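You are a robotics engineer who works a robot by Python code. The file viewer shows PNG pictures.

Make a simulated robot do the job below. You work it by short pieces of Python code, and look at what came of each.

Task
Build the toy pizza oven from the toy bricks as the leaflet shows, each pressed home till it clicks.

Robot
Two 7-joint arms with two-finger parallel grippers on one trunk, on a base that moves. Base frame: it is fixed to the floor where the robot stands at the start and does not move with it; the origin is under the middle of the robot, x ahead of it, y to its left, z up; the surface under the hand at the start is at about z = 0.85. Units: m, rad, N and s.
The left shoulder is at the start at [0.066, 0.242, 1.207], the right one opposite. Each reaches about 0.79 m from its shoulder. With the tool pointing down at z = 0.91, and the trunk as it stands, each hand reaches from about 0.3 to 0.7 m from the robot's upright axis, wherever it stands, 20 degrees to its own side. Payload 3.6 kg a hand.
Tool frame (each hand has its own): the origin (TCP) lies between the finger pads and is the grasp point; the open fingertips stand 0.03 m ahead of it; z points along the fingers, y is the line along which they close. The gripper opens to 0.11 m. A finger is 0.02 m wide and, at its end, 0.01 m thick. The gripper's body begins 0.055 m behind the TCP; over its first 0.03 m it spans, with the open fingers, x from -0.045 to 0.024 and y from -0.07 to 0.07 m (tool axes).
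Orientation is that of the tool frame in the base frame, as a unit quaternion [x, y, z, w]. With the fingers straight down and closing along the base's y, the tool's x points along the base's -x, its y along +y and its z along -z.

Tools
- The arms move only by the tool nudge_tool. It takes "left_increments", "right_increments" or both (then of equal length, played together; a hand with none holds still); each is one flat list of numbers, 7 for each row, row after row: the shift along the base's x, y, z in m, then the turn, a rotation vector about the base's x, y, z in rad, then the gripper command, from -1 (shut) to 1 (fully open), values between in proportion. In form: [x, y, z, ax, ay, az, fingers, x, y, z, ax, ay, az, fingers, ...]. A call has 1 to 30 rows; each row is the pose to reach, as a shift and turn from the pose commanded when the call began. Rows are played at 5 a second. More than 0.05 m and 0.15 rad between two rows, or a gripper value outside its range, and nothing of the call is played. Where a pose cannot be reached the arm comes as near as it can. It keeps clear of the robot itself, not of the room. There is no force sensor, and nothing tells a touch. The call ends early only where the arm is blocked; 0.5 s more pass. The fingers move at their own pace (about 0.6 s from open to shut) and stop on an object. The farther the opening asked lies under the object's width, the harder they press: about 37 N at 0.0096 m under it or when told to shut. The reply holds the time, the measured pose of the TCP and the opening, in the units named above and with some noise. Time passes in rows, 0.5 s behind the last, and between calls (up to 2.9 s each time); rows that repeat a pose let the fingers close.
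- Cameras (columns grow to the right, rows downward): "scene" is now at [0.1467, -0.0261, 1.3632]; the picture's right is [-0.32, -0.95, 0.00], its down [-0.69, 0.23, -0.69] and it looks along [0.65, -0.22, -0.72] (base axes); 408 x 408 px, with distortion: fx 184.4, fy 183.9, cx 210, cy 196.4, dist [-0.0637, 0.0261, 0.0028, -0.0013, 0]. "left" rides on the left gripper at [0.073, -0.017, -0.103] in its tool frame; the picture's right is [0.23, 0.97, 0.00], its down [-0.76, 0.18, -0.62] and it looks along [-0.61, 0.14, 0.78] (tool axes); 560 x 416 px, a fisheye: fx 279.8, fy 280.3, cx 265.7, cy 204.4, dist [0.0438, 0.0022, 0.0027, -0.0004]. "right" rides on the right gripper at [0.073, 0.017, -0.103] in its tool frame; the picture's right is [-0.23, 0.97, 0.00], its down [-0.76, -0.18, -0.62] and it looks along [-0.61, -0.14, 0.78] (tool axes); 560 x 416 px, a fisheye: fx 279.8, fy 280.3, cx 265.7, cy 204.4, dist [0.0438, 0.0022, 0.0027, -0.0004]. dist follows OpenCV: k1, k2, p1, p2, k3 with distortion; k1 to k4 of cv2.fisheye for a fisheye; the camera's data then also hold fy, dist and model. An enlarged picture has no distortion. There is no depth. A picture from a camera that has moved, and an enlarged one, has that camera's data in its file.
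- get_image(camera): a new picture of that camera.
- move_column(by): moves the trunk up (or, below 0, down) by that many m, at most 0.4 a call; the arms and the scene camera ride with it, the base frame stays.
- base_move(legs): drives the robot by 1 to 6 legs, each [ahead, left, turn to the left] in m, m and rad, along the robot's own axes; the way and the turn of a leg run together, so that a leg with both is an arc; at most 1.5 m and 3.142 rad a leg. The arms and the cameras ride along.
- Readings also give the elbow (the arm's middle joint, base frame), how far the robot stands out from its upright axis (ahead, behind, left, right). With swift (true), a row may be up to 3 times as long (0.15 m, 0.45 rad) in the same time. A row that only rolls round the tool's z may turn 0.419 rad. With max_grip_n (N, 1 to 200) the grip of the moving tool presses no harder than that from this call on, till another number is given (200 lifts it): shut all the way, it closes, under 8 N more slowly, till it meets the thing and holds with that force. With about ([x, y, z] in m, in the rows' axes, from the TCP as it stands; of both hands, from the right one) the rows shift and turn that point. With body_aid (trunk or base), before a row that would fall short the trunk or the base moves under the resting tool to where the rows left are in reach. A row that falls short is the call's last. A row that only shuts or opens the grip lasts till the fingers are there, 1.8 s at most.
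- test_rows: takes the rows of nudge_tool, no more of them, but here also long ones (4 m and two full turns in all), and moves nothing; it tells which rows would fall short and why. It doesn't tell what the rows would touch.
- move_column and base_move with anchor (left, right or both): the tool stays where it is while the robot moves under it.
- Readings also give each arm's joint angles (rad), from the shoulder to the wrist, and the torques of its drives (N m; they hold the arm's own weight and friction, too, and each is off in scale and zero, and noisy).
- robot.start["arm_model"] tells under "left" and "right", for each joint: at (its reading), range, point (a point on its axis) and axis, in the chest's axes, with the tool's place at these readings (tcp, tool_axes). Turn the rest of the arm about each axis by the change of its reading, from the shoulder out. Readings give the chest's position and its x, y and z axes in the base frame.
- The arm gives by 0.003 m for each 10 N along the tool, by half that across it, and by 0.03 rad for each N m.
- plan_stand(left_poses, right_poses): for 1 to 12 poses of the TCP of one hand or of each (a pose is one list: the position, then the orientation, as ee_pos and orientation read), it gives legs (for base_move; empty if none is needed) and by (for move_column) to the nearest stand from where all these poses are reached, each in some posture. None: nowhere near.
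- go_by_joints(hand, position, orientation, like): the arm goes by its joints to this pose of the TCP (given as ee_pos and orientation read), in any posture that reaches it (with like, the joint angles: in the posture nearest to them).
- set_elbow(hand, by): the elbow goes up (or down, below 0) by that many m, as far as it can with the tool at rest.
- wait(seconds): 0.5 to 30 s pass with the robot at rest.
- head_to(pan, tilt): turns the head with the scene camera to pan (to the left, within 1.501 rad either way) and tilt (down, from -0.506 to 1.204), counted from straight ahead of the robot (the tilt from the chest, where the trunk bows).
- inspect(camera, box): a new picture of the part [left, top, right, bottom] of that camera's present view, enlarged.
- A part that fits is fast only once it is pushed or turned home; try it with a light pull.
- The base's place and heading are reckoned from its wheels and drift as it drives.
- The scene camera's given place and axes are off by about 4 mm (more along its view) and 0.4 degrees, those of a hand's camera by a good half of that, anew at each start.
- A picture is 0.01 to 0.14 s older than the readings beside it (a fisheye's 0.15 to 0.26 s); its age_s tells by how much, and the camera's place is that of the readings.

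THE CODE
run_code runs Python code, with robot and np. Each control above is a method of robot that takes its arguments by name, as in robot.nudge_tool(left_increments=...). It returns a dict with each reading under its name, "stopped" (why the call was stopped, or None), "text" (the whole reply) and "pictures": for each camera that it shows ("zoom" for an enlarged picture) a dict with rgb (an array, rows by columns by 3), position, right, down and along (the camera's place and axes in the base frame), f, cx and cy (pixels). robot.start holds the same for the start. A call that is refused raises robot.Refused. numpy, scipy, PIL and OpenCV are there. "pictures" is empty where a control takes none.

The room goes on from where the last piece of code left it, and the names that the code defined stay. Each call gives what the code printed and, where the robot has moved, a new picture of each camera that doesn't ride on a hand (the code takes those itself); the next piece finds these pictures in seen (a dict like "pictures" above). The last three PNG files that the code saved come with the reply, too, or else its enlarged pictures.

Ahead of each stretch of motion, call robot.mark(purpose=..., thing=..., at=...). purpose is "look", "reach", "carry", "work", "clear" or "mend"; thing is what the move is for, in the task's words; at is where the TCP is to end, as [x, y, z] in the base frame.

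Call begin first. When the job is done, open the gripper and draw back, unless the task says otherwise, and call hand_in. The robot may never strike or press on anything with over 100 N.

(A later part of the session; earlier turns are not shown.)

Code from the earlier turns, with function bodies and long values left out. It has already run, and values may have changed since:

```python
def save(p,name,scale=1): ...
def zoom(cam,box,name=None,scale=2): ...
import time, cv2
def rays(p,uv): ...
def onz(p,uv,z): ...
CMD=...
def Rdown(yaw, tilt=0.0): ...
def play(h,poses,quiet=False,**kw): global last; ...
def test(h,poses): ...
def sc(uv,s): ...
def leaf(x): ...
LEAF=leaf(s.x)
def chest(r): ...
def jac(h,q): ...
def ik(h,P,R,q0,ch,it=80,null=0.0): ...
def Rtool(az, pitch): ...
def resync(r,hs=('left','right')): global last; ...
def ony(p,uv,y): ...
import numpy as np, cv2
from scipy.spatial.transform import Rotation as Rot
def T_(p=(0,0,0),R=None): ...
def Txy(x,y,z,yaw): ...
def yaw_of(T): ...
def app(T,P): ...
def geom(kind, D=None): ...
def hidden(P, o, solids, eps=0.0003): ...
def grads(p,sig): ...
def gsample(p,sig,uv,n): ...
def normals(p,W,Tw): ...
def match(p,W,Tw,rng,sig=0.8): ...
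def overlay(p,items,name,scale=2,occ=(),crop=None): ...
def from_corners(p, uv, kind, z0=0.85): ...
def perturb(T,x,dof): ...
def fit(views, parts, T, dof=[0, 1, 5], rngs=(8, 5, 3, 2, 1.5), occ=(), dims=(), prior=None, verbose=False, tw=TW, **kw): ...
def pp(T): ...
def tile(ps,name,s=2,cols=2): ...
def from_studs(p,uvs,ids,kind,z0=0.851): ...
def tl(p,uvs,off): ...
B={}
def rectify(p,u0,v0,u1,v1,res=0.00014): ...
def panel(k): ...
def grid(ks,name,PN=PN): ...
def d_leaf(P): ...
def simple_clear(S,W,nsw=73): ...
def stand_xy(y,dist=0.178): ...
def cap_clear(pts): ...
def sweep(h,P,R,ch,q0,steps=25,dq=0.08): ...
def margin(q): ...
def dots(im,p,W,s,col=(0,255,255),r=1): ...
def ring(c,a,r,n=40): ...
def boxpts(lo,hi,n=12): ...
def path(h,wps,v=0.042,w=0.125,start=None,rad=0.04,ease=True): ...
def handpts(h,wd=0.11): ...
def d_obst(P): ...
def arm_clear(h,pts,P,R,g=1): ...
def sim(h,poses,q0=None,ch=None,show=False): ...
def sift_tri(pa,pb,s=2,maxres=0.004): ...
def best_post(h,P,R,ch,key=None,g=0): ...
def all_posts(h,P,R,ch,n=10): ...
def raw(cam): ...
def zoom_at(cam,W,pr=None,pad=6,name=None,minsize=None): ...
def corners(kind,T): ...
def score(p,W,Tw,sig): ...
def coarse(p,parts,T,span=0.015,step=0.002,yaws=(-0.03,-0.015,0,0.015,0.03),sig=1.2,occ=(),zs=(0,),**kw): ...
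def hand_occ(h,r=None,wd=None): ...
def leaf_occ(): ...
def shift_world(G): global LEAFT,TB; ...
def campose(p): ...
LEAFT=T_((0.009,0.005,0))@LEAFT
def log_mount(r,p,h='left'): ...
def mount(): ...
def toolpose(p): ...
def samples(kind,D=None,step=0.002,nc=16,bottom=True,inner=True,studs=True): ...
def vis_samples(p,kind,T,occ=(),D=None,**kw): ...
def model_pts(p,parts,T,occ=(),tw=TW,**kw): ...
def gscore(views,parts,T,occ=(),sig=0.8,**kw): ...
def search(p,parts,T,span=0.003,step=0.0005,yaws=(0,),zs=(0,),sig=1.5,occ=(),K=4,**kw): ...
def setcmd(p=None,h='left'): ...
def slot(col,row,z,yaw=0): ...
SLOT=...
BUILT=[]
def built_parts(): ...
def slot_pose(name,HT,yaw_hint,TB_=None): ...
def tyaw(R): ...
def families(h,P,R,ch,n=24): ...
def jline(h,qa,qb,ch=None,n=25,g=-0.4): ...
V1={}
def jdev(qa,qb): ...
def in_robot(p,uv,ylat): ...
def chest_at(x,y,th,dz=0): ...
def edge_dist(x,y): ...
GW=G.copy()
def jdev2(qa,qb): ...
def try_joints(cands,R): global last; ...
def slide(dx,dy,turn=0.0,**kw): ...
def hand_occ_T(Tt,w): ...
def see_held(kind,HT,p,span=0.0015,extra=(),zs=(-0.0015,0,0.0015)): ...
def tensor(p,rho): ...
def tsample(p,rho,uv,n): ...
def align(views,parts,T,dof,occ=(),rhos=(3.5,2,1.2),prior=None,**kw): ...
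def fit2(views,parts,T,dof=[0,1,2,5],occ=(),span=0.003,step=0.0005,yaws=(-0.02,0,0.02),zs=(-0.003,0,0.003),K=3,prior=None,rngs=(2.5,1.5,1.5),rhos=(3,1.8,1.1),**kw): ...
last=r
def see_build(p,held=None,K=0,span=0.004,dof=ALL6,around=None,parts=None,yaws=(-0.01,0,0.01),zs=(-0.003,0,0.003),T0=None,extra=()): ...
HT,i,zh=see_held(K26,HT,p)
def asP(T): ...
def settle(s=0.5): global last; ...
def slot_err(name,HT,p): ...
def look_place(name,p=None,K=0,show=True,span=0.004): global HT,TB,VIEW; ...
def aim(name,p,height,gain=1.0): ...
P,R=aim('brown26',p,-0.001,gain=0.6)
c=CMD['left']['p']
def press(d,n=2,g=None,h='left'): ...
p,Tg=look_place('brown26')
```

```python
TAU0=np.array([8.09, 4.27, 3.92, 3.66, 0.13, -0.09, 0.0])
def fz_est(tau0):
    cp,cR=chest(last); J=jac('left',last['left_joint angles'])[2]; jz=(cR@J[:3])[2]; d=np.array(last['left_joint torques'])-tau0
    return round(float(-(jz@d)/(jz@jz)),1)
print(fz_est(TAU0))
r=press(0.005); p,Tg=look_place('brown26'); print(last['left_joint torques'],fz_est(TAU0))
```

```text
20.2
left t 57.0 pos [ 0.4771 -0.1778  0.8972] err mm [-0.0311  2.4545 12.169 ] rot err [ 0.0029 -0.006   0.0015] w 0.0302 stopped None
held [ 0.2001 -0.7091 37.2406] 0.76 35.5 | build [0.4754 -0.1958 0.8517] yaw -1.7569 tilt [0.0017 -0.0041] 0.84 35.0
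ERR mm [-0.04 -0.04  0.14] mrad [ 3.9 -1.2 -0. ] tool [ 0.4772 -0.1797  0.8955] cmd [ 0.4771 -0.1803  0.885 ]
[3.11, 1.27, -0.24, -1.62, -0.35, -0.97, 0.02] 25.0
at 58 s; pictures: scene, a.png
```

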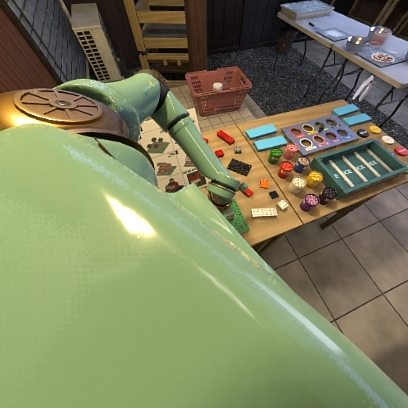

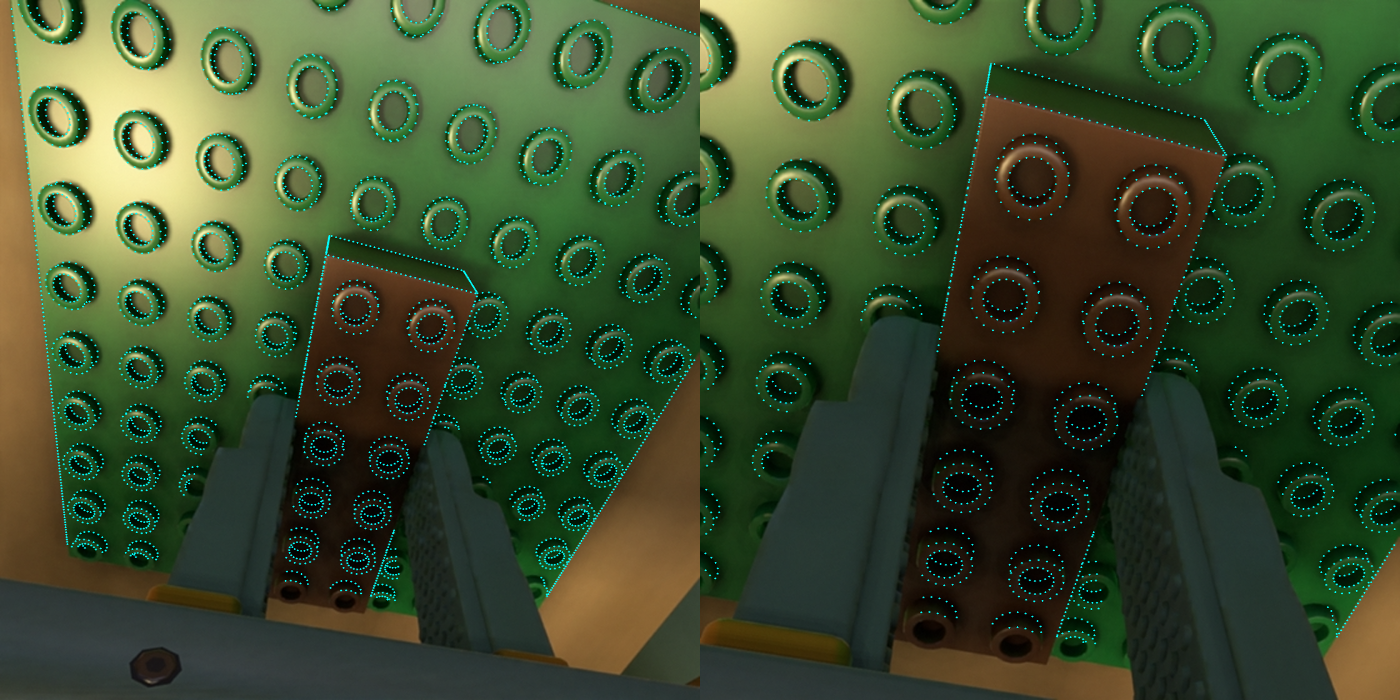

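```python
c=CMD['left']; P=c['p'].copy()
r=play('left',[(P+[0,0,0.008],c['R'],-1),(P+[0,0,0.014],c['R'],-1)]); p,Tg=look_place('brown26'); print(last['left_joint torques'],fz_est(TAU0))
```

```text
left t 58.3 pos [ 0.4773 -0.1787  0.8986] err mm [ 0.1689  1.5545 -0.431 ] rot err [ 0.0009  0.0027 -0.0014] w 0.0302 stopped None
held [ 0.203  -0.72   37.2193] 0.75 35.6 | build [0.4750 -0.1948 0.8546] yaw -1.7579 tilt [0.0024 -0.0022] 0.85 35.2
ERR mm [-0.03 -0.02  0.16] mrad [ 4.8 -1.  -0.3] tool [ 0.4769 -0.1787  0.8984] cmd [ 0.4771 -0.1803  0.899 ]
[7.93, 3.04, 4.13, 3.54, 0.08, -0.13, -0.08] 0.2
at 59 s; pictures: scene, a.png
```

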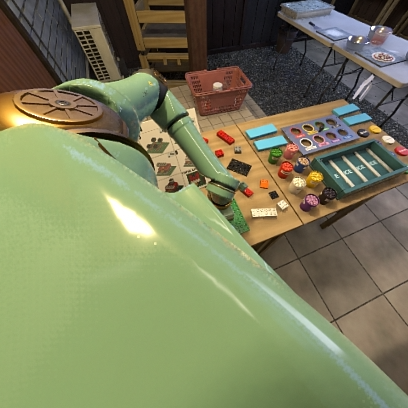

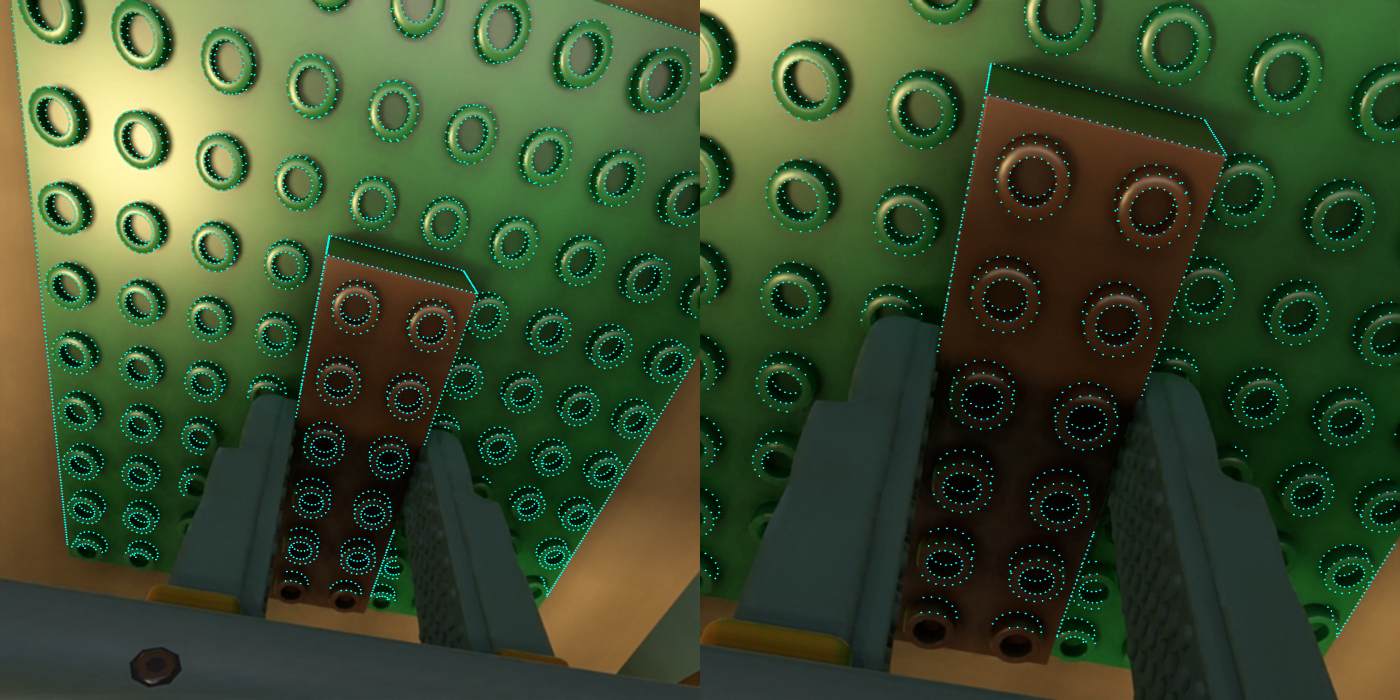

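```python
BUILT.append('brown26'); del B['brown26']
c=CMD['left']; P=c['p'].copy()-[0,0,0.0015]
robot.mark(purpose='clear',thing='brown 2x6 brick',at=list(P+[0.02,-0.02,0.05]))
r=play('left',[(P,c['R'],-1),(P,c['R'],-0.2),(P,c['R'],-0.1),(P+[0,0,0.015],c['R'],0),(P+[0.01,-0.012,0.038],c['R'],0),(P+[0.02,-0.025,0.05],c['R'],0)])
p=settle(); TB,ib,zs_,oc=see_build(p); print(pp(TB),ib,last['left_joint angles'])
def relocate(p,names,span=0.008):
    """refit loose bricks seen in this picture"""
    oc=hand_occ_T(toolpose(p),last['left_gripper_width'])+leaf_occ()+[(k,TB@t) for k,t in built_parts()[1:]]; out=[]
    for n in names:
        k,T=B[n]; z=zoom_at('left',corners(k,T),p,pad=14)
        Tn,i=fit2(z,k,T,occ=oc,span=span,step=0.001,K=3); print(n,pp(Tn),'moved mm',((Tn[:3,3]-T[:3,3])*1000).round(1),i['inl'],i['score']); B[n]=(k,Tn); out.append(overlay(z,[(k,Tn)],None,occ=oc))
    return out
save(p,'a.png',2)
```

```text
left t 60.6 pos [ 0.4985 -0.2046  0.9484] err mm [1.3689 0.6545 0.869 ] rot err [0.0021 0.0012 0.0002] w 0.0558 stopped None
[0.4757 -0.1959 0.8526] yaw -1.7581 tilt [0.0009 -0.0054] {'n': 2192, 'of': 2282, 'inl': 0.84, 'med': 0.28, 'score': 34.5, 'd_mm': 0.13} [1.321, 1.005, -2.072, 2.157, -2.531, 1.276, 0.684]
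at 61 s; pictures: scene, a.png
```

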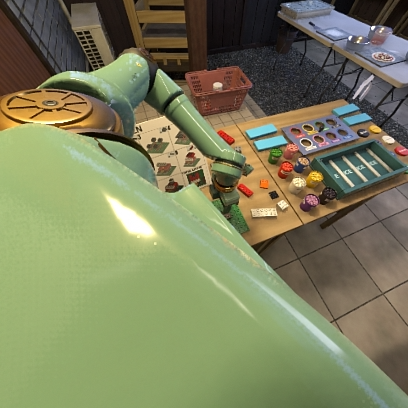

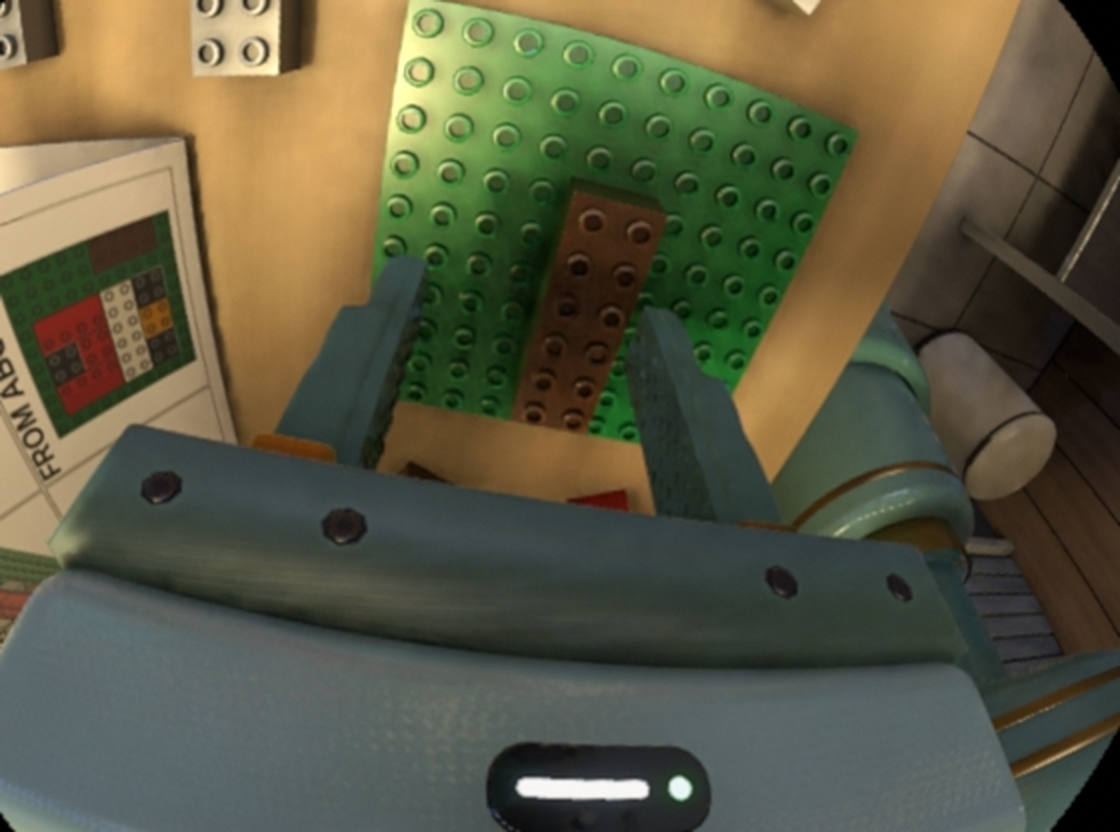

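```python
print(onz(p,sc([[184,139]],2),0.857),app(LEAFT,LEAF)[1])
Gs=T_((0.0035,-0.005,0.001))
for n in B: B[n]=(B[n][0],Gs@B[n][1])
GW=Gs@GW; GW[2,3]=0
for nm,V in (('V1',V1),):
    pass
def Rlean(yaw,lean):
    # lean>0: the wrist leans toward the camera's side
    return Rdown(yaw,lean)
def grasp_pose(n,yaw,tip=0.0085,lean=0.0,off=0.0):
    k,T=B[n]; R=Rlean(yaw,lean); M=R.as_matrix(); hx=Rdown(yaw).as_matrix()[:,0]
    return T[:3,3]+[0,0,tip]+off*hx-0.03*M[:,2],R
print(grasp_pose('g3',1.51,lean=0.2),Rlean(1.51,0.2).as_matrix()[:,2])
SEED2={1:[[1.4,1.1,-2.1,1.7,-2.0,1.1,0],[1.2,0.95,-2.1,2.2,-2.65,1.2,0.8],[1.3,1.2,-2.3,1.0,-1.0,0.8,-1]],-1:[[1.2,1.1,-2.1,1.85,1.3,-0.95,-1],[0.9,1.1,-1.9,2.25,0.9,-1.3,0],[1.2,1.1,-2.2,1.0,2.3,-0.9,0],[0.2,1.0,-1.2,2.2,0.6,-1.4,0]]}
def best(P,R,ch,br,g=-0.1):
    for s in SEED2[br]:
        al=[a for a in sweep('left',P,R,ch,s,steps=12,dq=0.15) if np.sign(a[0][5])==br]
        if al:
            sc_=[(min(min(arm_clear('left',a[1],P,R,g)[0],0.04)/0.04,min(margin(a[0][:7]),0.25)/0.25),a) for a in al]
            v,a=max(sc_,key=lambda t:t[0]); return v,a[0],arm_clear('left',a[1],P,R,g),margin(a[0])
    return None
def fmt(b): return '  --  ' if b is None else '%2.0f/%.2f'%(b[2][0]*1000,b[3])
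def tasks():
    T={}
    T['g3']=grasp_pose('g3',1.51,lean=0.15,off=0.003); T['g1']=grasp_pose('g1',1.465,lean=0.22); T['g2']=grasp_pose('g2',2.61); T['blkR']=grasp_pose('blkR',2.13,0.001); T['blkL']=grasp_pose('blkL',3.36,0.001)
    T['red24']=grasp_pose('red24',2.14); T['red26']=grasp_pose('red26',1.78+np.pi); T['yel']=grasp_pose('yellow',2.75,0.001)
    for s in ('gFL','gFR','gBL'): T[s]=((TB@SLOT[s][1])[:3,3]+[0,0,0.065],Rdown(2.95))
    T['pF']=((TB@SLOT['pF'][1])[:3,3]+[0,0,0.055],Rdown(1.38))
    return T
TK=tasks(); print('                        ',' '.join('%7s'%k for k in TK))
def xat(y,dist): 
    x=0.2
    for _ in range(3): x+=(edge_dist(x,y)-dist)/0.985
    return x
t0=time.time()
for (y,dist,th,dz) in [(0.05,0.165,-1.44,0.15),(-0.03,0.12,-1.44,0.15),(-0.03,0.12,-1.44,0.2),(-0.03,0.12,-1.7,0.2),(-0.03,0.165,-1.7,0.17),(0.08,0.12,-1.44,0.12)]:
    ch=chest_at(xat(y,dist),y,th,dz)
    for br in (1,-1): print('%5.2f %.3f %5.2f %.2f %2d '%(y,dist,th,dz,br),' '.join('%7s'%fmt(best(P,R,ch,br)) for P,R in TK.values()))
print(time.time()-t0)
```

```text
[[ 0.6287 -0.247   0.857 ]] [ 0.6293 -0.2374  0.856 ]
(array([ 0.6972, -0.3107,  0.8899]), Rotation.from_matrix(array([[-0.0595, -0.9982,  0.0121],
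                            [-0.9783,  0.0608,  0.1983],
                            [-0.1987, -0.    , -0.9801]]))) [ 0.0121  0.1983 -0.9801]
                              g3      g1      g2    blkR    blkL   red24   red26     yel     gFL     gFR     gBL      pF
 0.05 0.165 -1.44 0.15  1  29/0.21 13/0.12    --   75/0.27    --      --      --   29/0.27 143/0.11 151/0.29 82/0.23 139/0.24
 0.05 0.165 -1.44 0.15 -1  29/0.19 13/0.06    --   75/0.30 76/0.23    --      --   29/0.22 119/0.26 153/0.28 82/0.29 137/0.29
-0.03 0.120 -1.44 0.15  1  29/0.25 24/0.14 77/0.28 73/0.30    --   38/0.28    --   30/0.20    --   126/0.05    --      --  
-0.03 0.120 -1.44 0.15 -1  29/0.22 15/0.08 78/0.27 74/0.29 47/0.27 38/0.26 41/0.33 30/0.21 34/0.12 43/0.25 47/0.14 28/0.15
-0.03 0.120 -1.44 0.20  1  29/0.26 27/0.19 89/0.33 75/0.32    --   29/0.19    --   30/0.20    --   145/0.05    --      --  
-0.03 0.120 -1.44 0.20 -1  29/0.23  1/0.01 94/0.25 75/0.29 65/0.33 23/0.17    --   30/0.26 101/0.31 139/0.26 82/0.26 118/0.30
-0.03 0.120 -1.70 0.20  1  29/0.18 39/0.29 112/0.26 75/0.26    --   47/0.26    --   30/0.21    --      --      --      --  
-0.03 0.120 -1.70 0.20 -1  29/0.22 14/0.07 109/0.31 75/0.31 58/0.26 37/0.23 72/0.27    --   58/0.24 126/0.32 82/0.26 63/0.24
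-0.03 0.165 -1.70 0.17  1  29/0.27 34/0.27 103/0.33 75/0.34    --   33/0.29    --   30/0.76    --      --      --      --  
-0.03 0.165 -1.70 0.17 -1  29/0.24 -21/0.00 104/0.31 75/0.32 76/0.35 18/0.11    --      --   80/0.11 79/0.18 82/0.18 88/0.11
 0.08 0.120 -1.44 0.12  1  29/0.23  7/0.10    --   75/0.28    --   17/0.15    --   30/0.29 110/0.20 148/0.27 78/0.28 134/0.28
 0.08 0.120 -1.44 0.12 -1  29/0.24 -4/0.01    --   73/0.31 32/0.07 17/0.16    --   30/0.23 114/0.27 156/0.26 75/0.28 134/0.28
31.097106456756592
at 61 s; pictures: none, as the robot has not moved
```

```python
LEAFT=T_((0.001,-0.008,0))@LEAFT
TK={'g1.2':grasp_pose('g1',1.465+np.pi,lean=-0.22),'g1.35':grasp_pose('g1',1.465+np.pi,lean=-0.35),'g1.35c':grasp_pose('g1',1.465,lean=0.35),'red24':grasp_pose('red24',2.14),'r24w':grasp_pose('red24',3.71,lean=-0.25),'red26':grasp_pose('red26',1.78+np.pi),'r26w':grasp_pose('red26',3.35),
 'g5':grasp_pose('g5',2.9),'redA':grasp_pose('redA',3.22),'redB':grasp_pose('redB',4.76)}
for s in ('rL','red26','white26'): TK['@'+s[:5]]=((TB@SLOT[s][1])[:3,3]+[0,0,0.07],Rdown(2.95))
print('                        ',' '.join('%7s'%k for k in TK))
for (y,dist,th,dz) in [(-0.03,0.12,-1.44,0.18),(-0.03,0.12,-1.6,0.2),(-0.03,0.12,-1.6,0.24),(0.04,0.12,-1.44,0.2),(0.10,0.12,-1.3,0.17),(0.10,0.12,-1.5,0.17)]:
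    ch=chest_at(xat(y,dist),y,th,dz)
    for br in (1,-1): print('%5.2f %.3f %5.2f %.2f %2d '%(y,dist,th,dz,br),' '.join('%7s'%fmt(best(P,R,ch,br)) for P,R in TK.values()))
```

```text
g1.2   g1.35  g1.35c   red24    r24w   red26    r26w      g5    redA    redB     @rL  @red26  @white
-0.03 0.120 -1.44 0.18  1  19/0.19 21/0.42 31/0.24 32/0.24 21/0.19    --      --   66/0.25 46/0.34    --      --   101/0.03    --  
-0.03 0.120 -1.44 0.18 -1  21/0.12 21/0.22  9/0.06 30/0.21 21/0.21    --      --   63/0.26 45/0.08    --   54/0.13 68/0.21 49/0.12
-0.03 0.120 -1.60 0.20  1     --      --   40/0.33 38/0.30 31/0.25    --      --   65/0.35 46/0.34    --      --      --      --  
-0.03 0.120 -1.60 0.20 -1  21/0.21 21/0.20 14/0.07 33/0.21 30/0.28    --      --   37/0.22 42/0.02    --   78/0.15 83/0.21 71/0.12
-0.03 0.120 -1.60 0.24  1     --      --   45/0.30 28/0.24 30/0.24    --      --   56/0.33 40/0.57    --      --      --      --  
-0.03 0.120 -1.60 0.24 -1  21/0.17 21/0.17 47/0.04 15/0.09 30/0.26    --      --   41/0.25 40/0.28    --   124/0.28 101/0.27 141/0.27
 0.04 0.120 -1.44 0.20  1   9/0.13    --      --      --      --      --      --   66/0.33 46/0.27    --   140/0.13 101/0.28 154/0.24
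 0.04 0.120 -1.44 0.20 -1   8/0.07    --      --      --      --      --      --   66/0.27 46/0.28 51/0.29 125/0.32 101/0.32 156/0.26
 0.10 0.120 -1.30 0.17  1     --      --      --      --      --      --      --   63/0.29 46/0.30 65/0.33 140/0.32 101/0.30 165/0.29
 0.10 0.120 -1.30 0.17 -1     --      --      --      --      --      --      --   63/0.29 46/0.31 65/0.28 140/0.30 101/0.29 165/0.25
 0.10 0.120 -1.50 0.17  1     --      --      --      --      --      --      --   70/0.32 46/0.31    --   136/0.27 101/0.33 157/0.31
 0.10 0.120 -1.50 0.17 -1     --      --      --      --      --      --      --   70/0.28 46/0.26    --   136/0.26 101/0.35 160/0.29
at 61 s; pictures: none, as the robot has not moved
```

```python
bx,by,bth=last['robot x, y, heading']
def axis_dist(p,uv):
    d=rays(p,uv); o=np.array(p['position']); t=((np.array([bx,by])-o[:2])*d[:,:2]).sum(1)/(d[:,:2]**2).sum(1); X=o+d*t[:,None]
    return np.c_[np.linalg.norm(X[:,:2]-[bx,by],axis=1),X[:,2]]
print(axis_dist(p,sc([[893,320],[928,372],[935,405],[960,465],[973,510],[968,545],[985,630],[1000,670],[1060,655],[1115,648]],2)))
Ee=onz(p,sc([[1020,5],[960,150],[870,330],[770,480]],2),0.852); print(Ee,[round(edge_dist(*e[:2]),4) for e in Ee],edge_dist(bx,by),xat(-0.03,0.125))
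z=zoom('left',[380,130,560,400],'a.png',2)
```

```text
[[0.1341 0.615 ]
 [0.126  0.6931]
 [0.1121 0.7237]
 [0.099  0.7858]
 [0.0877 0.8249]
 [0.0703 0.8462]
 [0.0518 0.9109]
 [0.0492 0.9423]
 [0.0899 0.9557]
 [0.1229 0.9732]]
[[ 0.3182 -0.326   0.852 ]
 [ 0.3295 -0.2621  0.852 ]
 [ 0.3436 -0.1751  0.852 ]
 [ 0.3644 -0.0798  0.852 ]] [-0.0041, -0.0034, -0.0015, -0.0044] 0.1770932722579138 0.24198746037718427
at 61 s; pictures: a.png
```

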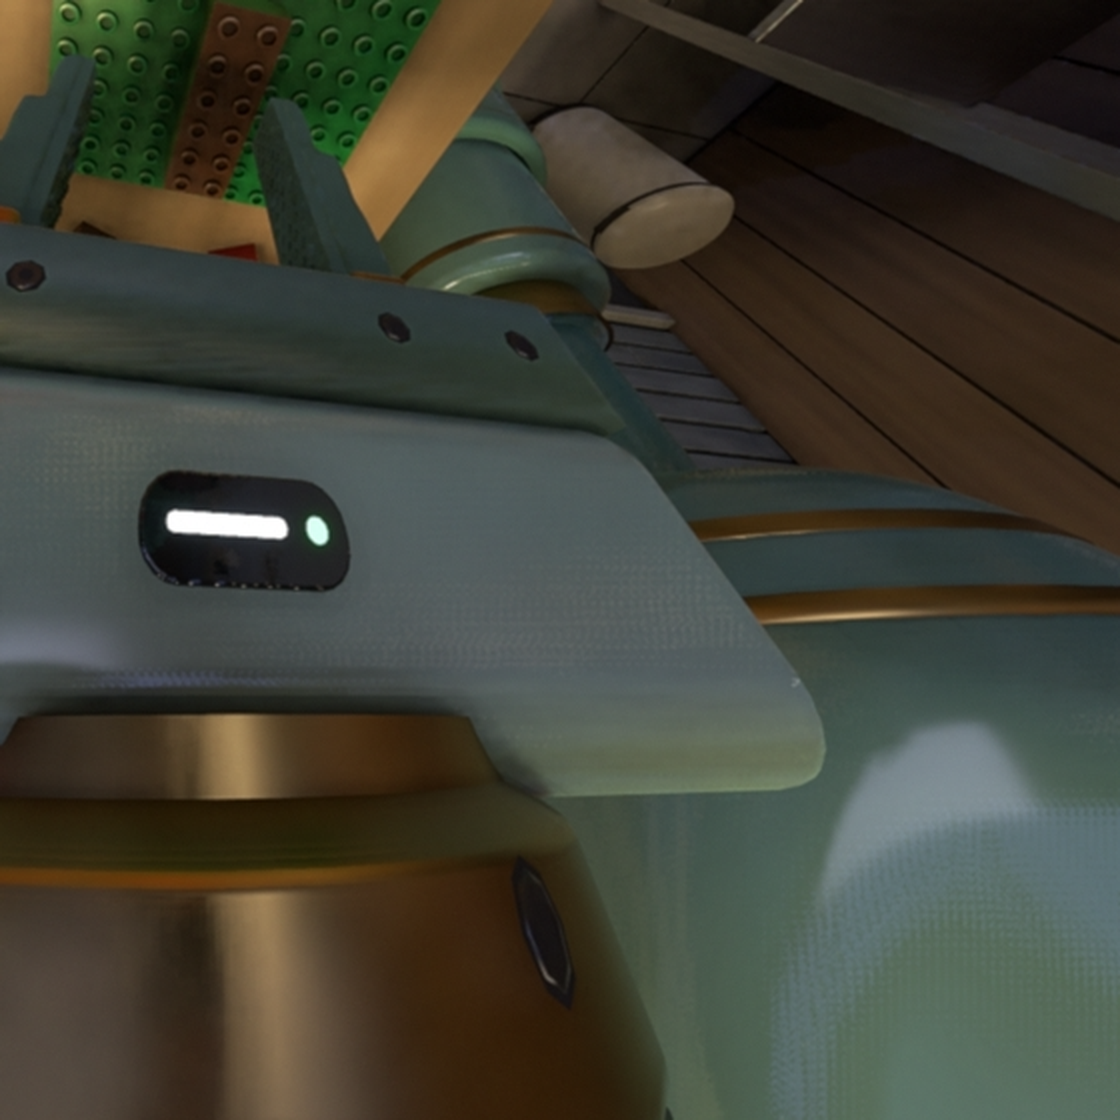

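```python
robot.mark(purpose='reach',thing='grey 2x2 brick',at=list(B['g4'][1][:3,3]+[0,0,0.04]))
r=slide(0.240-bx,-0.03-by,-0.14)
p=settle(1.0); print(last['robot x, y, heading'],last['left_joint angles']); save(p,'a.png',2)
def drift_fix(p,names,span=0.012):
    """take out the base's drift with the loose bricks in this picture"""
    oc=hand_occ_T(toolpose(p),last['left_gripper_width'])+leaf_occ()+[(k,TB@t) for k,t in built_parts()[1:]]
    C=T_(np.mean([B[n][1][:3,3] for n in names],0)); parts=[(B[n][0],np.linalg.inv(C)@B[n][1]) for n in names]
    z=zoom_at('left',np.vstack([corners(*B[n]) for n in names]),p,pad=15)
    C2,i=fit2(z,parts,C,occ=oc,span=span,step=0.0015,K=3,yaws=(-0.02,0,0.02),nc=10); print('drift',((C2[:3,3]-C[:3,3])*1000).round(1),round(yaw_of(C2),4),i)
    overlay(z,[(k,C2@t) for k,t in parts],'b.png',2,occ=oc); return C2@np.linalg.inv(C)
G=drift_fix(p,['orange','blk22','white22'])
```

```text
base [0.2407, -0.0309, -1.587] t 63.9 None hand [0.4934, -0.324, 0.948]
[0.2407, -0.0309, -1.587] [1.319, 1.004, -2.072, 2.155, -2.531, 1.276, 0.686]
drift [ 1.1 -2.   3.8] -0.0024 {'n': 82, 'of': 100, 'inl': 0.75, 'med': 0.24, 'score': 40.6, 'd_mm': 0.08}
at 65 s; pictures: scene, a.png, b.png
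```

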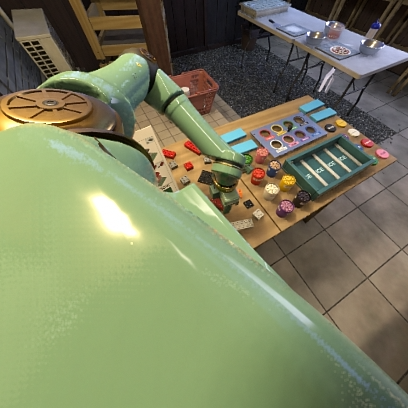

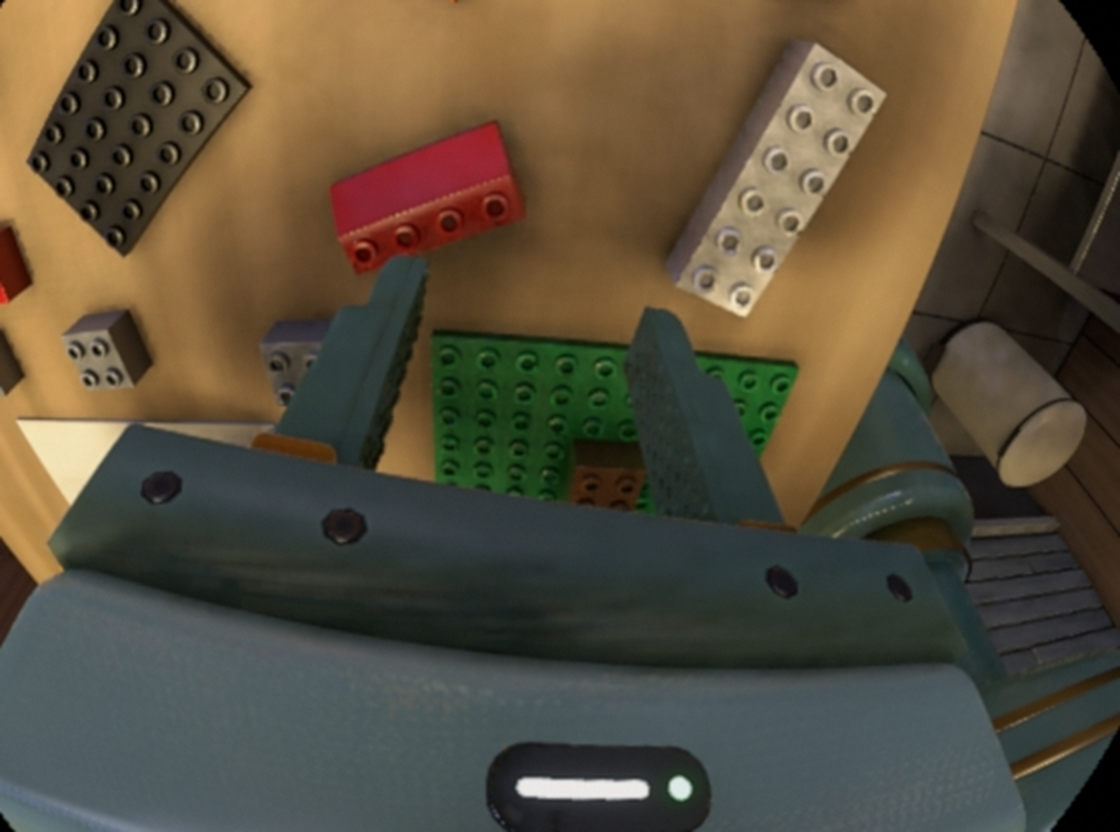

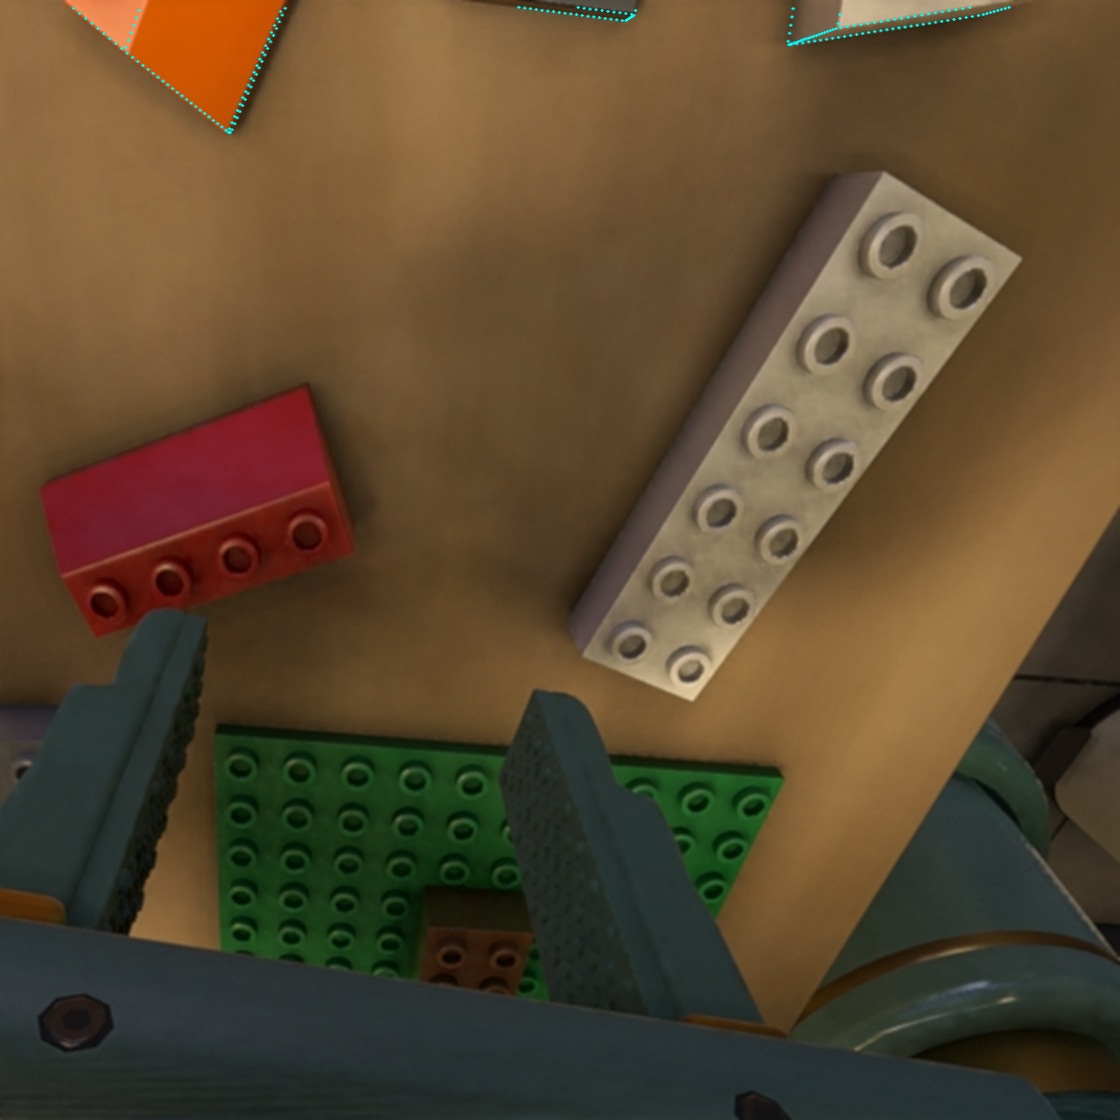

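```python
old={n:B[n][1].copy() for n in B}
ims=relocate(p,['white26','slopeR','blkR','g3'])
TBn,ib,zs_,oc=see_build(p,K=3,span=0.006); print(pp(TB),pp(TBn),ib)
def rigid(pairs):
    a=np.array([x[:2,3] for x,y in pairs]); b=np.array([y[:2,3] for x,y in pairs]); ac,bc=a-a.mean(0),b-b.mean(0)
    th=np.arctan2((ac[:,0]*bc[:,1]-ac[:,1]*bc[:,0]).sum(),(ac*bc).sum()); G=Txy(0,0,0,th); G[:2,3]=b.mean(0)-G[:2,:2]@a.mean(0); return G
G=rigid([(old[n],B[n][1]) for n in ('white26','slopeR','blkR','g3')]+[(TB,TBn)]); print(pp(G))
for n in B:
    if n not in ('white26','slopeR','blkR','g3'): B[n]=(B[n][0],G@B[n][1])
LEAFT=G@LEAFT; GW=G@GW; TB=TBn; print('edge',edge_dist(*last['robot x, y, heading'][:2]))
tile(ims,'a.png',560)
bx,by,bth=last['robot x, y, heading']
ch=chest_at(bx,by,bth,0.2); qa=ik('left',toolpose(p)[:3,3]+[0,0,0.05],CMD['left']['R'],last['left_joint angles'],ch)[0]
for yw in (1.46,3.03):
    P,R=grasp_pose('g4',yw); Pe=P+[-0.01,-0.03,0.075]
    qb,e,pts=ik('left',Pe,R,[1.25,1.1,-2.15,1.9,1.3,-1.0,-2.1+yw-1.46],ch); L=jline('left',qa,qb,ch,n=15,g=0)
    print(yw,qa.round(2),qb.round(2),e,min(l[2] for l in L),[l[0].round(2) for l in L[::3]])
```

```text
white26 [0.4081 -0.3437 0.8530] yaw -2.0590 tilt [-0.0000 -0.0000] moved mm [-0.2 -1.   1. ] 0.89 43.8
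slopeR [0.5295 -0.3466 0.8535] yaw 0.2198 tilt [0.0000 0.0000] moved mm [ 0.6 -0.8  1.5] 0.84 33.8
blkR [0.6433 -0.3979 0.8533] yaw -2.5839 tilt [-0.0000 -0.0000] moved mm [ 2.  -1.4  1.3] 0.89 33.8
g3 [0.6998 -0.3046 0.8531] yaw -1.6318 tilt [-0.0000 -0.0000] moved mm [2.2 0.2 1.1] 0.69 46.6
[0.4757 -0.1959 0.8526] yaw -1.7581 tilt [0.0009 -0.0054] [0.4754 -0.1953 0.8532] yaw -1.7580 tilt [0.0073 -0.0049] {'n': 715, 'of': 731, 'inl': 0.88, 'med': 0.28, 'score': 32.0, 'd_mm': 0.22}
[0.0001 -0.0019 0.0000] yaw 0.0026 tilt [0.0000 0.0000]
edge 0.12646839904611146
1.46 [ 1.3   0.97 -2.07  2.1  -2.49  1.25  0.66] [ 1.26  1.17 -2.14  1.99  1.28 -1.03 -1.89] 5.797042990282978e-06 (np.float64(0.061221401651302604), 'hand') [array([ 0.49, -0.33,  1.  ]), array([ 0.41, -0.28,  1.02]), array([ 0.38, -0.33,  1.06]), array([ 0.43, -0.41,  1.04]), array([ 0.53, -0.39,  0.99])]
3.03 [ 1.3   0.97 -2.07  2.1  -2.49  1.25  0.66] [ 1.26  1.17 -2.14  1.99  1.28 -1.03 -0.32] 5.8153702159848515e-06 (np.float64(0.061266050328358704), 'hand') [array([ 0.49, -0.33,  1.  ]), array([ 0.41, -0.28,  1.02]), array([ 0.38, -0.33,  1.06]), array([ 0.43, -0.41,  1.04]), array([ 0.53, -0.39,  0.99])]
at 65 s; pictures: a.png
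```

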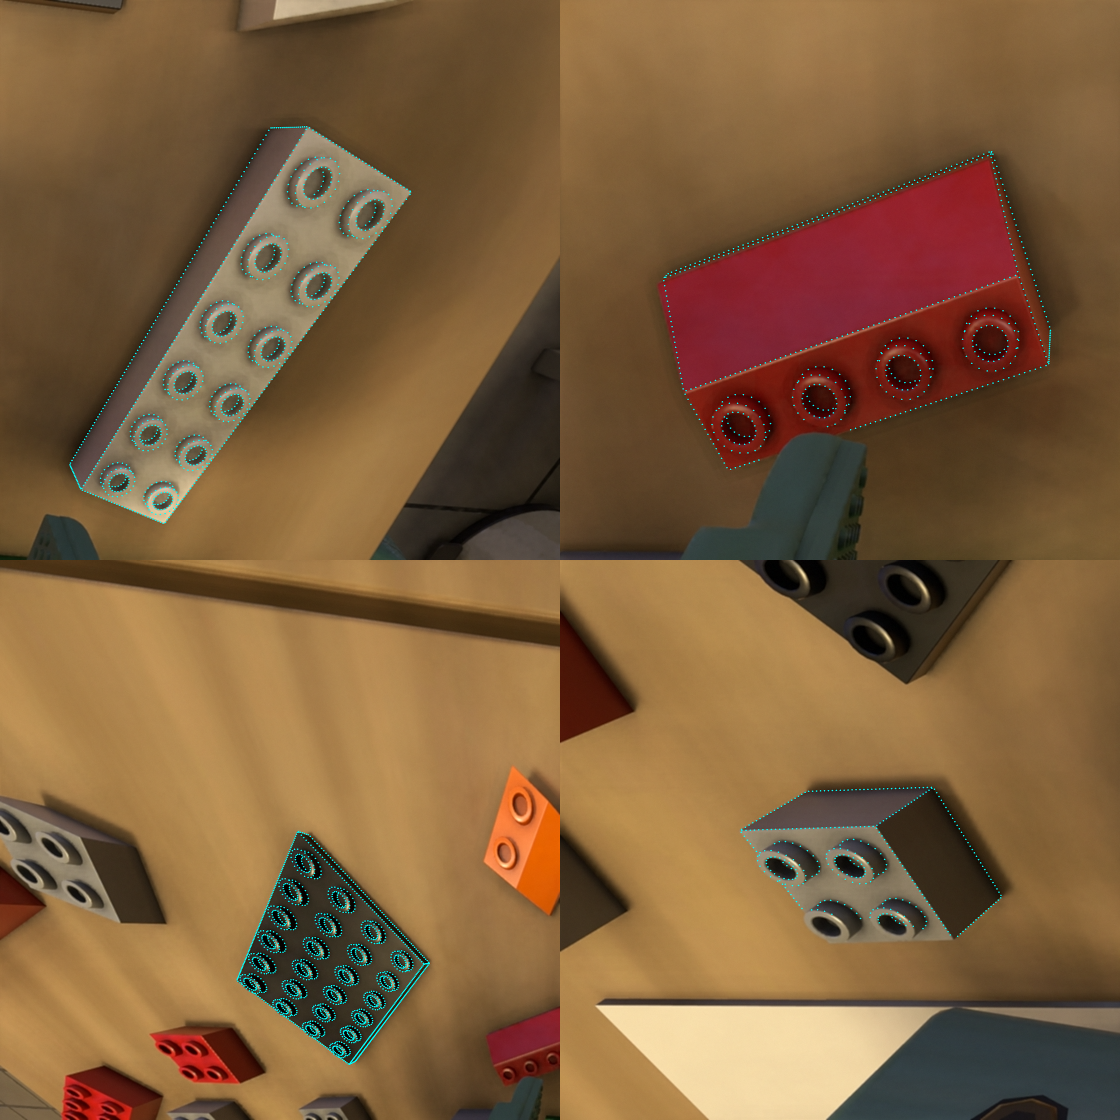

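```python
r=robot.move_column(by=0.05); resync(r); print(r['chest position'],r['chest axes'],r['left_ee_pos'],r['left_joint angles'],r['stopped'])
P,R=grasp_pose('g4',3.03)
r=try_joints([(list(P+[-0.01,-0.03,0.075]),[1.26,1.17,-2.14,1.99,1.28,-1.03,-0.32]),(list(P+[-0.02,-0.06,0.10]),[1.5,1.1,-2.35,1.95,1.4,-1.0,-0.4])],R)
```

```text
[0.2414, -0.0401, 1.4066] [[-0.0181, -0.9996, -0.0221], [0.9998, -0.0181, 0.0], [-0.0004, -0.0221, 0.9998]] [0.4933, -0.325, 0.9979] [0.913, 1.052, -1.593, 2.138, -2.648, 1.504, 0.445] None
[np.float64(0.5812017476129925), np.float64(-0.31486106434898287), np.float64(0.9654999999999999)] [ 1.28  1.19 -2.13  2.02  1.26 -1.05 -0.3 ] (0.154, 0.198, 1.08)
t: 70.8
left_ee_pos: [0.5804, -0.3142, 0.9653]
left_orientation: [0.998, -0.057, 0.0, 0.0]
left_gripper_width: 0.0558
left_joint angles: [1.248, 1.194, -2.107, 2.019, 1.26, -1.052, -0.307]
left_joint torques: [7.39, 4.29, 4.19, 2.06, 0.17, -0.16, 0.05]
left_elbow: [0.7617, -0.1944, 1.347]
right_ee_pos: [-0.1126, -0.331, 1.2998]
right_orientation: [0.973, 0.229, 0.001, -0.002]
right_gripper_width: 0.1102
right_joint angles: [-0.079, 2.217, 0.087, 2.26, -1.449, 1.367, -1.796]
right_joint torques: [6.05, 5.83, 4.5, -1.95, -0.01, 0.06, 0.02]
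right_elbow: [-0.2507, -0.0983, 1.5942]
trunk travel left (down, up): [-0.521, 0.242]
robot x, y, heading: [0.2407, -0.0309, -1.587]
stands out: [0.373, 0.308, 0.596, 0.568]
chest position: [0.2393, -0.0396, 1.4089]
chest axes: [[-0.0182, -0.9996, -0.0216], [0.9998, -0.0182, 0.0], [-0.0004, -0.0216, 0.9998]]
head pan, tilt: [0.902, 1.049]
at 71 s; pictures: scene
```

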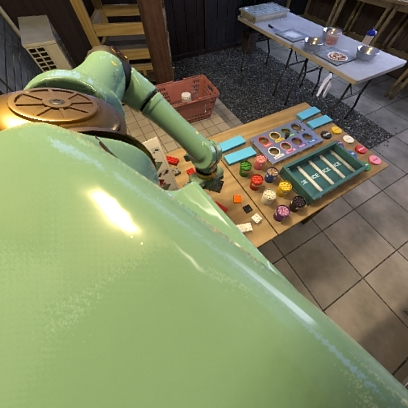

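```python
def gw(w): return w/0.055-1
YOFF=0.00075
def near_yaw(T,hint,mod=np.pi/2):
    y=yaw_of(T); return y+np.round((hint-y)/mod)*mod
def go(wps,check=True,**kw):
    ps=path('left',wps,**kw); sim('left',ps)
    t=test('left',ps[:30])
    if 'every row' not in t: print('NOT PLAYED:',t); return None
    return play('left',ps)
def pick_pose(n,hint,tip=0.0085,lean=0.0,off=0.0,mod=np.pi/2,yoff=0.0):
    yw=near_yaw(B[n][1],hint,mod); P,R=grasp_pose(n,yw,tip,lean,off); return P+(YOFF+yoff)*R.as_matrix()[:,1],R
def close_and_see(n,P=None,R=None):
    global HT
    c=CMD['left']; P=c['p'] if P is None else P; R=R or c['R']
    play('left',[(P,R,-1),(P,R,-1)]); p=raw('left'); k,T=B[n]
    HT,i,zh=see_held(k,np.linalg.inv(toolpose(p))@T,p,span=0.003)
    Rr=Rot.from_matrix(HT[:3,:3]); print('held at',(HT[:3,3]*1000).round(2),i,'z axis',HT[:3,2],'x axis',HT[:3,0])
    overlay(zh,[(k,toolpose(p)@HT)],'b.png',1.25); return p
p=settle(); setcmd(p); ims=relocate(p,['g4']); tile(ims+[p['rgb'][:,72:488]],'a.png',600)
P,R=pick_pose('g4',3.03); ps=path('left',[(P+[0,-0.004,0.035],R,gw(0.048)),(P,None,None)],v=0.03); q=sim('left',ps)
HT0=np.linalg.inv(T_(P,R))@B['g4'][1]
for s in ('gFL','gFR','gBL','gBR'):
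    Tg,_=slot_pose(s,HT0,2.95); Pg,Rg=asP(Tg)
    ps2=path('left',[(P+[-0.01,-0.005,0.06],None,-1),(Pg+[0,0,0.05],Rg,None,0.02),(Pg+[0,0,-0.01],None,None)],start=dict(p=P,R=R,g=-1)); sim('left',ps2,q); print(s,test('left',ps+ps2))
```

```text
g4 [0.5968 -0.2796 0.8517] yaw -1.6724 tilt [-0.0000 -0.0000] moved mm [ 5.6  5.3 -0.3] 0.55 36.9
4 rows; least clearance (np.float64(0.001), 'hand', array([ 0.597, -0.28 ,  0.89 ])) joint margin 0.43 ik err 0.0000 end q [ 1.05  1.11 -2.14  1.84  1.02 -0.82 -0.27] elbow [ 0.748 -0.196  1.312]
9 rows; least clearance (np.float64(0.016), 'hand', array([ 0.593, -0.282,  0.913])) joint margin 0.18 ik err 0.0000 end q [ 0.75  0.77 -2.16  2.13  0.69 -1.38  0.53] elbow [ 0.678 -0.215  1.218]
gFL every row is in reach
8 rows; least clearance (np.float64(0.017), 'hand', array([ 0.593, -0.282,  0.914])) joint margin 0.28 ik err 0.0000 end q [ 0.87  0.72 -2.12  2.04  0.86 -1.29  0.39] elbow [ 0.665 -0.245  1.232]
gFR every row is in reach
7 rows; least clearance (np.float64(0.016), 'hand', array([ 0.593, -0.282,  0.914])) joint margin 0.21 ik err 0.0000 end q [ 0.83  1.06 -2.2   2.11  0.59 -1.07  0.23] elbow [ 0.74  -0.18   1.277]
gBL every row is in reach
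6 rows; least clearance (np.float64(0.016), 'hand', array([ 0.593, -0.282,  0.913])) joint margin 0.31 ik err 0.0000 end q [ 0.94  0.99 -2.15  2.02  0.8  -1.04  0.1 ] elbow [ 0.726 -0.21   1.279]
gBR every row is in reach
at 71 s; pictures: scene, a.png
```

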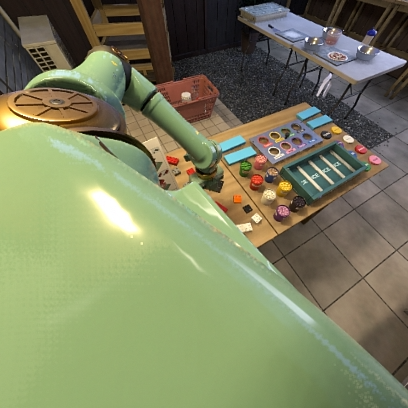

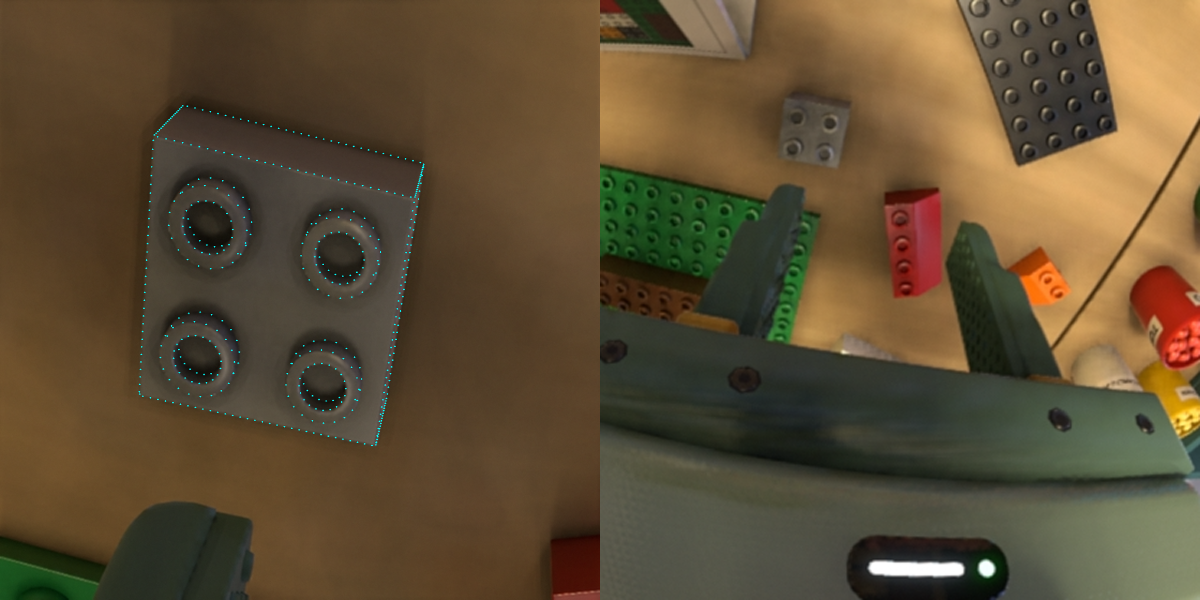

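```python
print(onz(p,[[72+147/1.442,57/1.442]],0.858),app(LEAFT,LEAF)[1])
for hint,lean,off in ((1.47,0,0),(1.47,0,0.003),(3.04,-0.2,0),(4.6,0,0)):
    P,R=pick_pose('g4',hint,lean=lean,off=off); ps=path('left',[(P+[-0.003,-0.012,0.04],R,gw(0.048),0.02),(P+[0,0,0.015],None,None,0.01),(P,None,None)],v=0.03); print(hint,lean,off,end=' '); q=sim('left',ps)
```

```text
[[ 0.632  -0.2427  0.858 ]] [ 0.631  -0.2457  0.856 ]
1.47 0 0 15 rows; least clearance (np.float64(0.008), 'hand', array([ 0.596, -0.28 ,  0.89 ])) joint margin 0.26 ik err 0.0001 end q [ 1.16  1.07 -2.3   1.84  0.99 -0.76 -1.78] elbow [ 0.742 -0.212  1.321]
1.47 0 0.003 15 rows; least clearance (np.float64(0.008), 'hand', array([ 0.596, -0.283,  0.89 ])) joint margin 0.27 ik err 0.0001 end q [ 1.16  1.07 -2.3   1.84  1.   -0.76 -1.78] elbow [ 0.741 -0.214  1.321]
3.04 -0.2 0 4 rows; least clearance (np.float64(0.019), 'hand', array([ 0.591, -0.28 ,  0.89 ])) joint margin 0.40 ik err 0.0000 end q [ 1.05  1.01 -2.16  1.88  0.96 -1.13  0.04] elbow [ 0.73  -0.218  1.298]
4.6 0 0 15 rows; least clearance (np.float64(0.013), 'hand', array([ 0.598, -0.28 ,  0.89 ])) joint margin 0.46 ik err 0.0001 end q [ 0.94  1.14 -2.    1.84  1.04 -0.87  1.25] elbow [ 0.751 -0.183  1.306]
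at 71 s; pictures: none, as the robot has not moved
```

```python
P,R=pick_pose('g4',3.04,lean=-0.2,tip=0.0095)
robot.mark(purpose='reach',thing='grey 2x2 brick',at=list(P))
r=go([(P+[-0.006,-0.004,0.035],R,gw(0.048),0.02),(P+[0,0,0.01],None,None,0.005),(P,None,None)],v=0.025)
p=close_and_see('g4')
```

```text
5 rows; least clearance (np.float64(0.019), 'hand', array([ 0.591, -0.28 ,  0.891])) joint margin 0.40 ik err 0.0000 end q [ 1.05  1.01 -2.16  1.88  0.96 -1.13  0.04] elbow [ 0.73  -0.218  1.298]
left t 72.8 pos [ 0.5909 -0.2799  0.8923] err mm [ 0.0902 -0.1631  1.6572] rot err [0.     0.0035 0.003 ] w 0.048 stopped None
left t 73.6 pos [ 0.591  -0.2804  0.8921] err mm [ 0.1902 -0.6631  1.4572] rot err [0.     0.0035 0.003 ] w 0.0305 stopped None
held at [-2.45 -0.78 39.29] {'n': 153, 'of': 197, 'inl': 0.47, 'med': 0.51, 'score': 33.2, 'd_mm': 0.22} z axis [ 0.1908  0.0076 -0.9816] x axis [-0.0006  1.      0.0076]
at 74 s; pictures: scene, b.png
```

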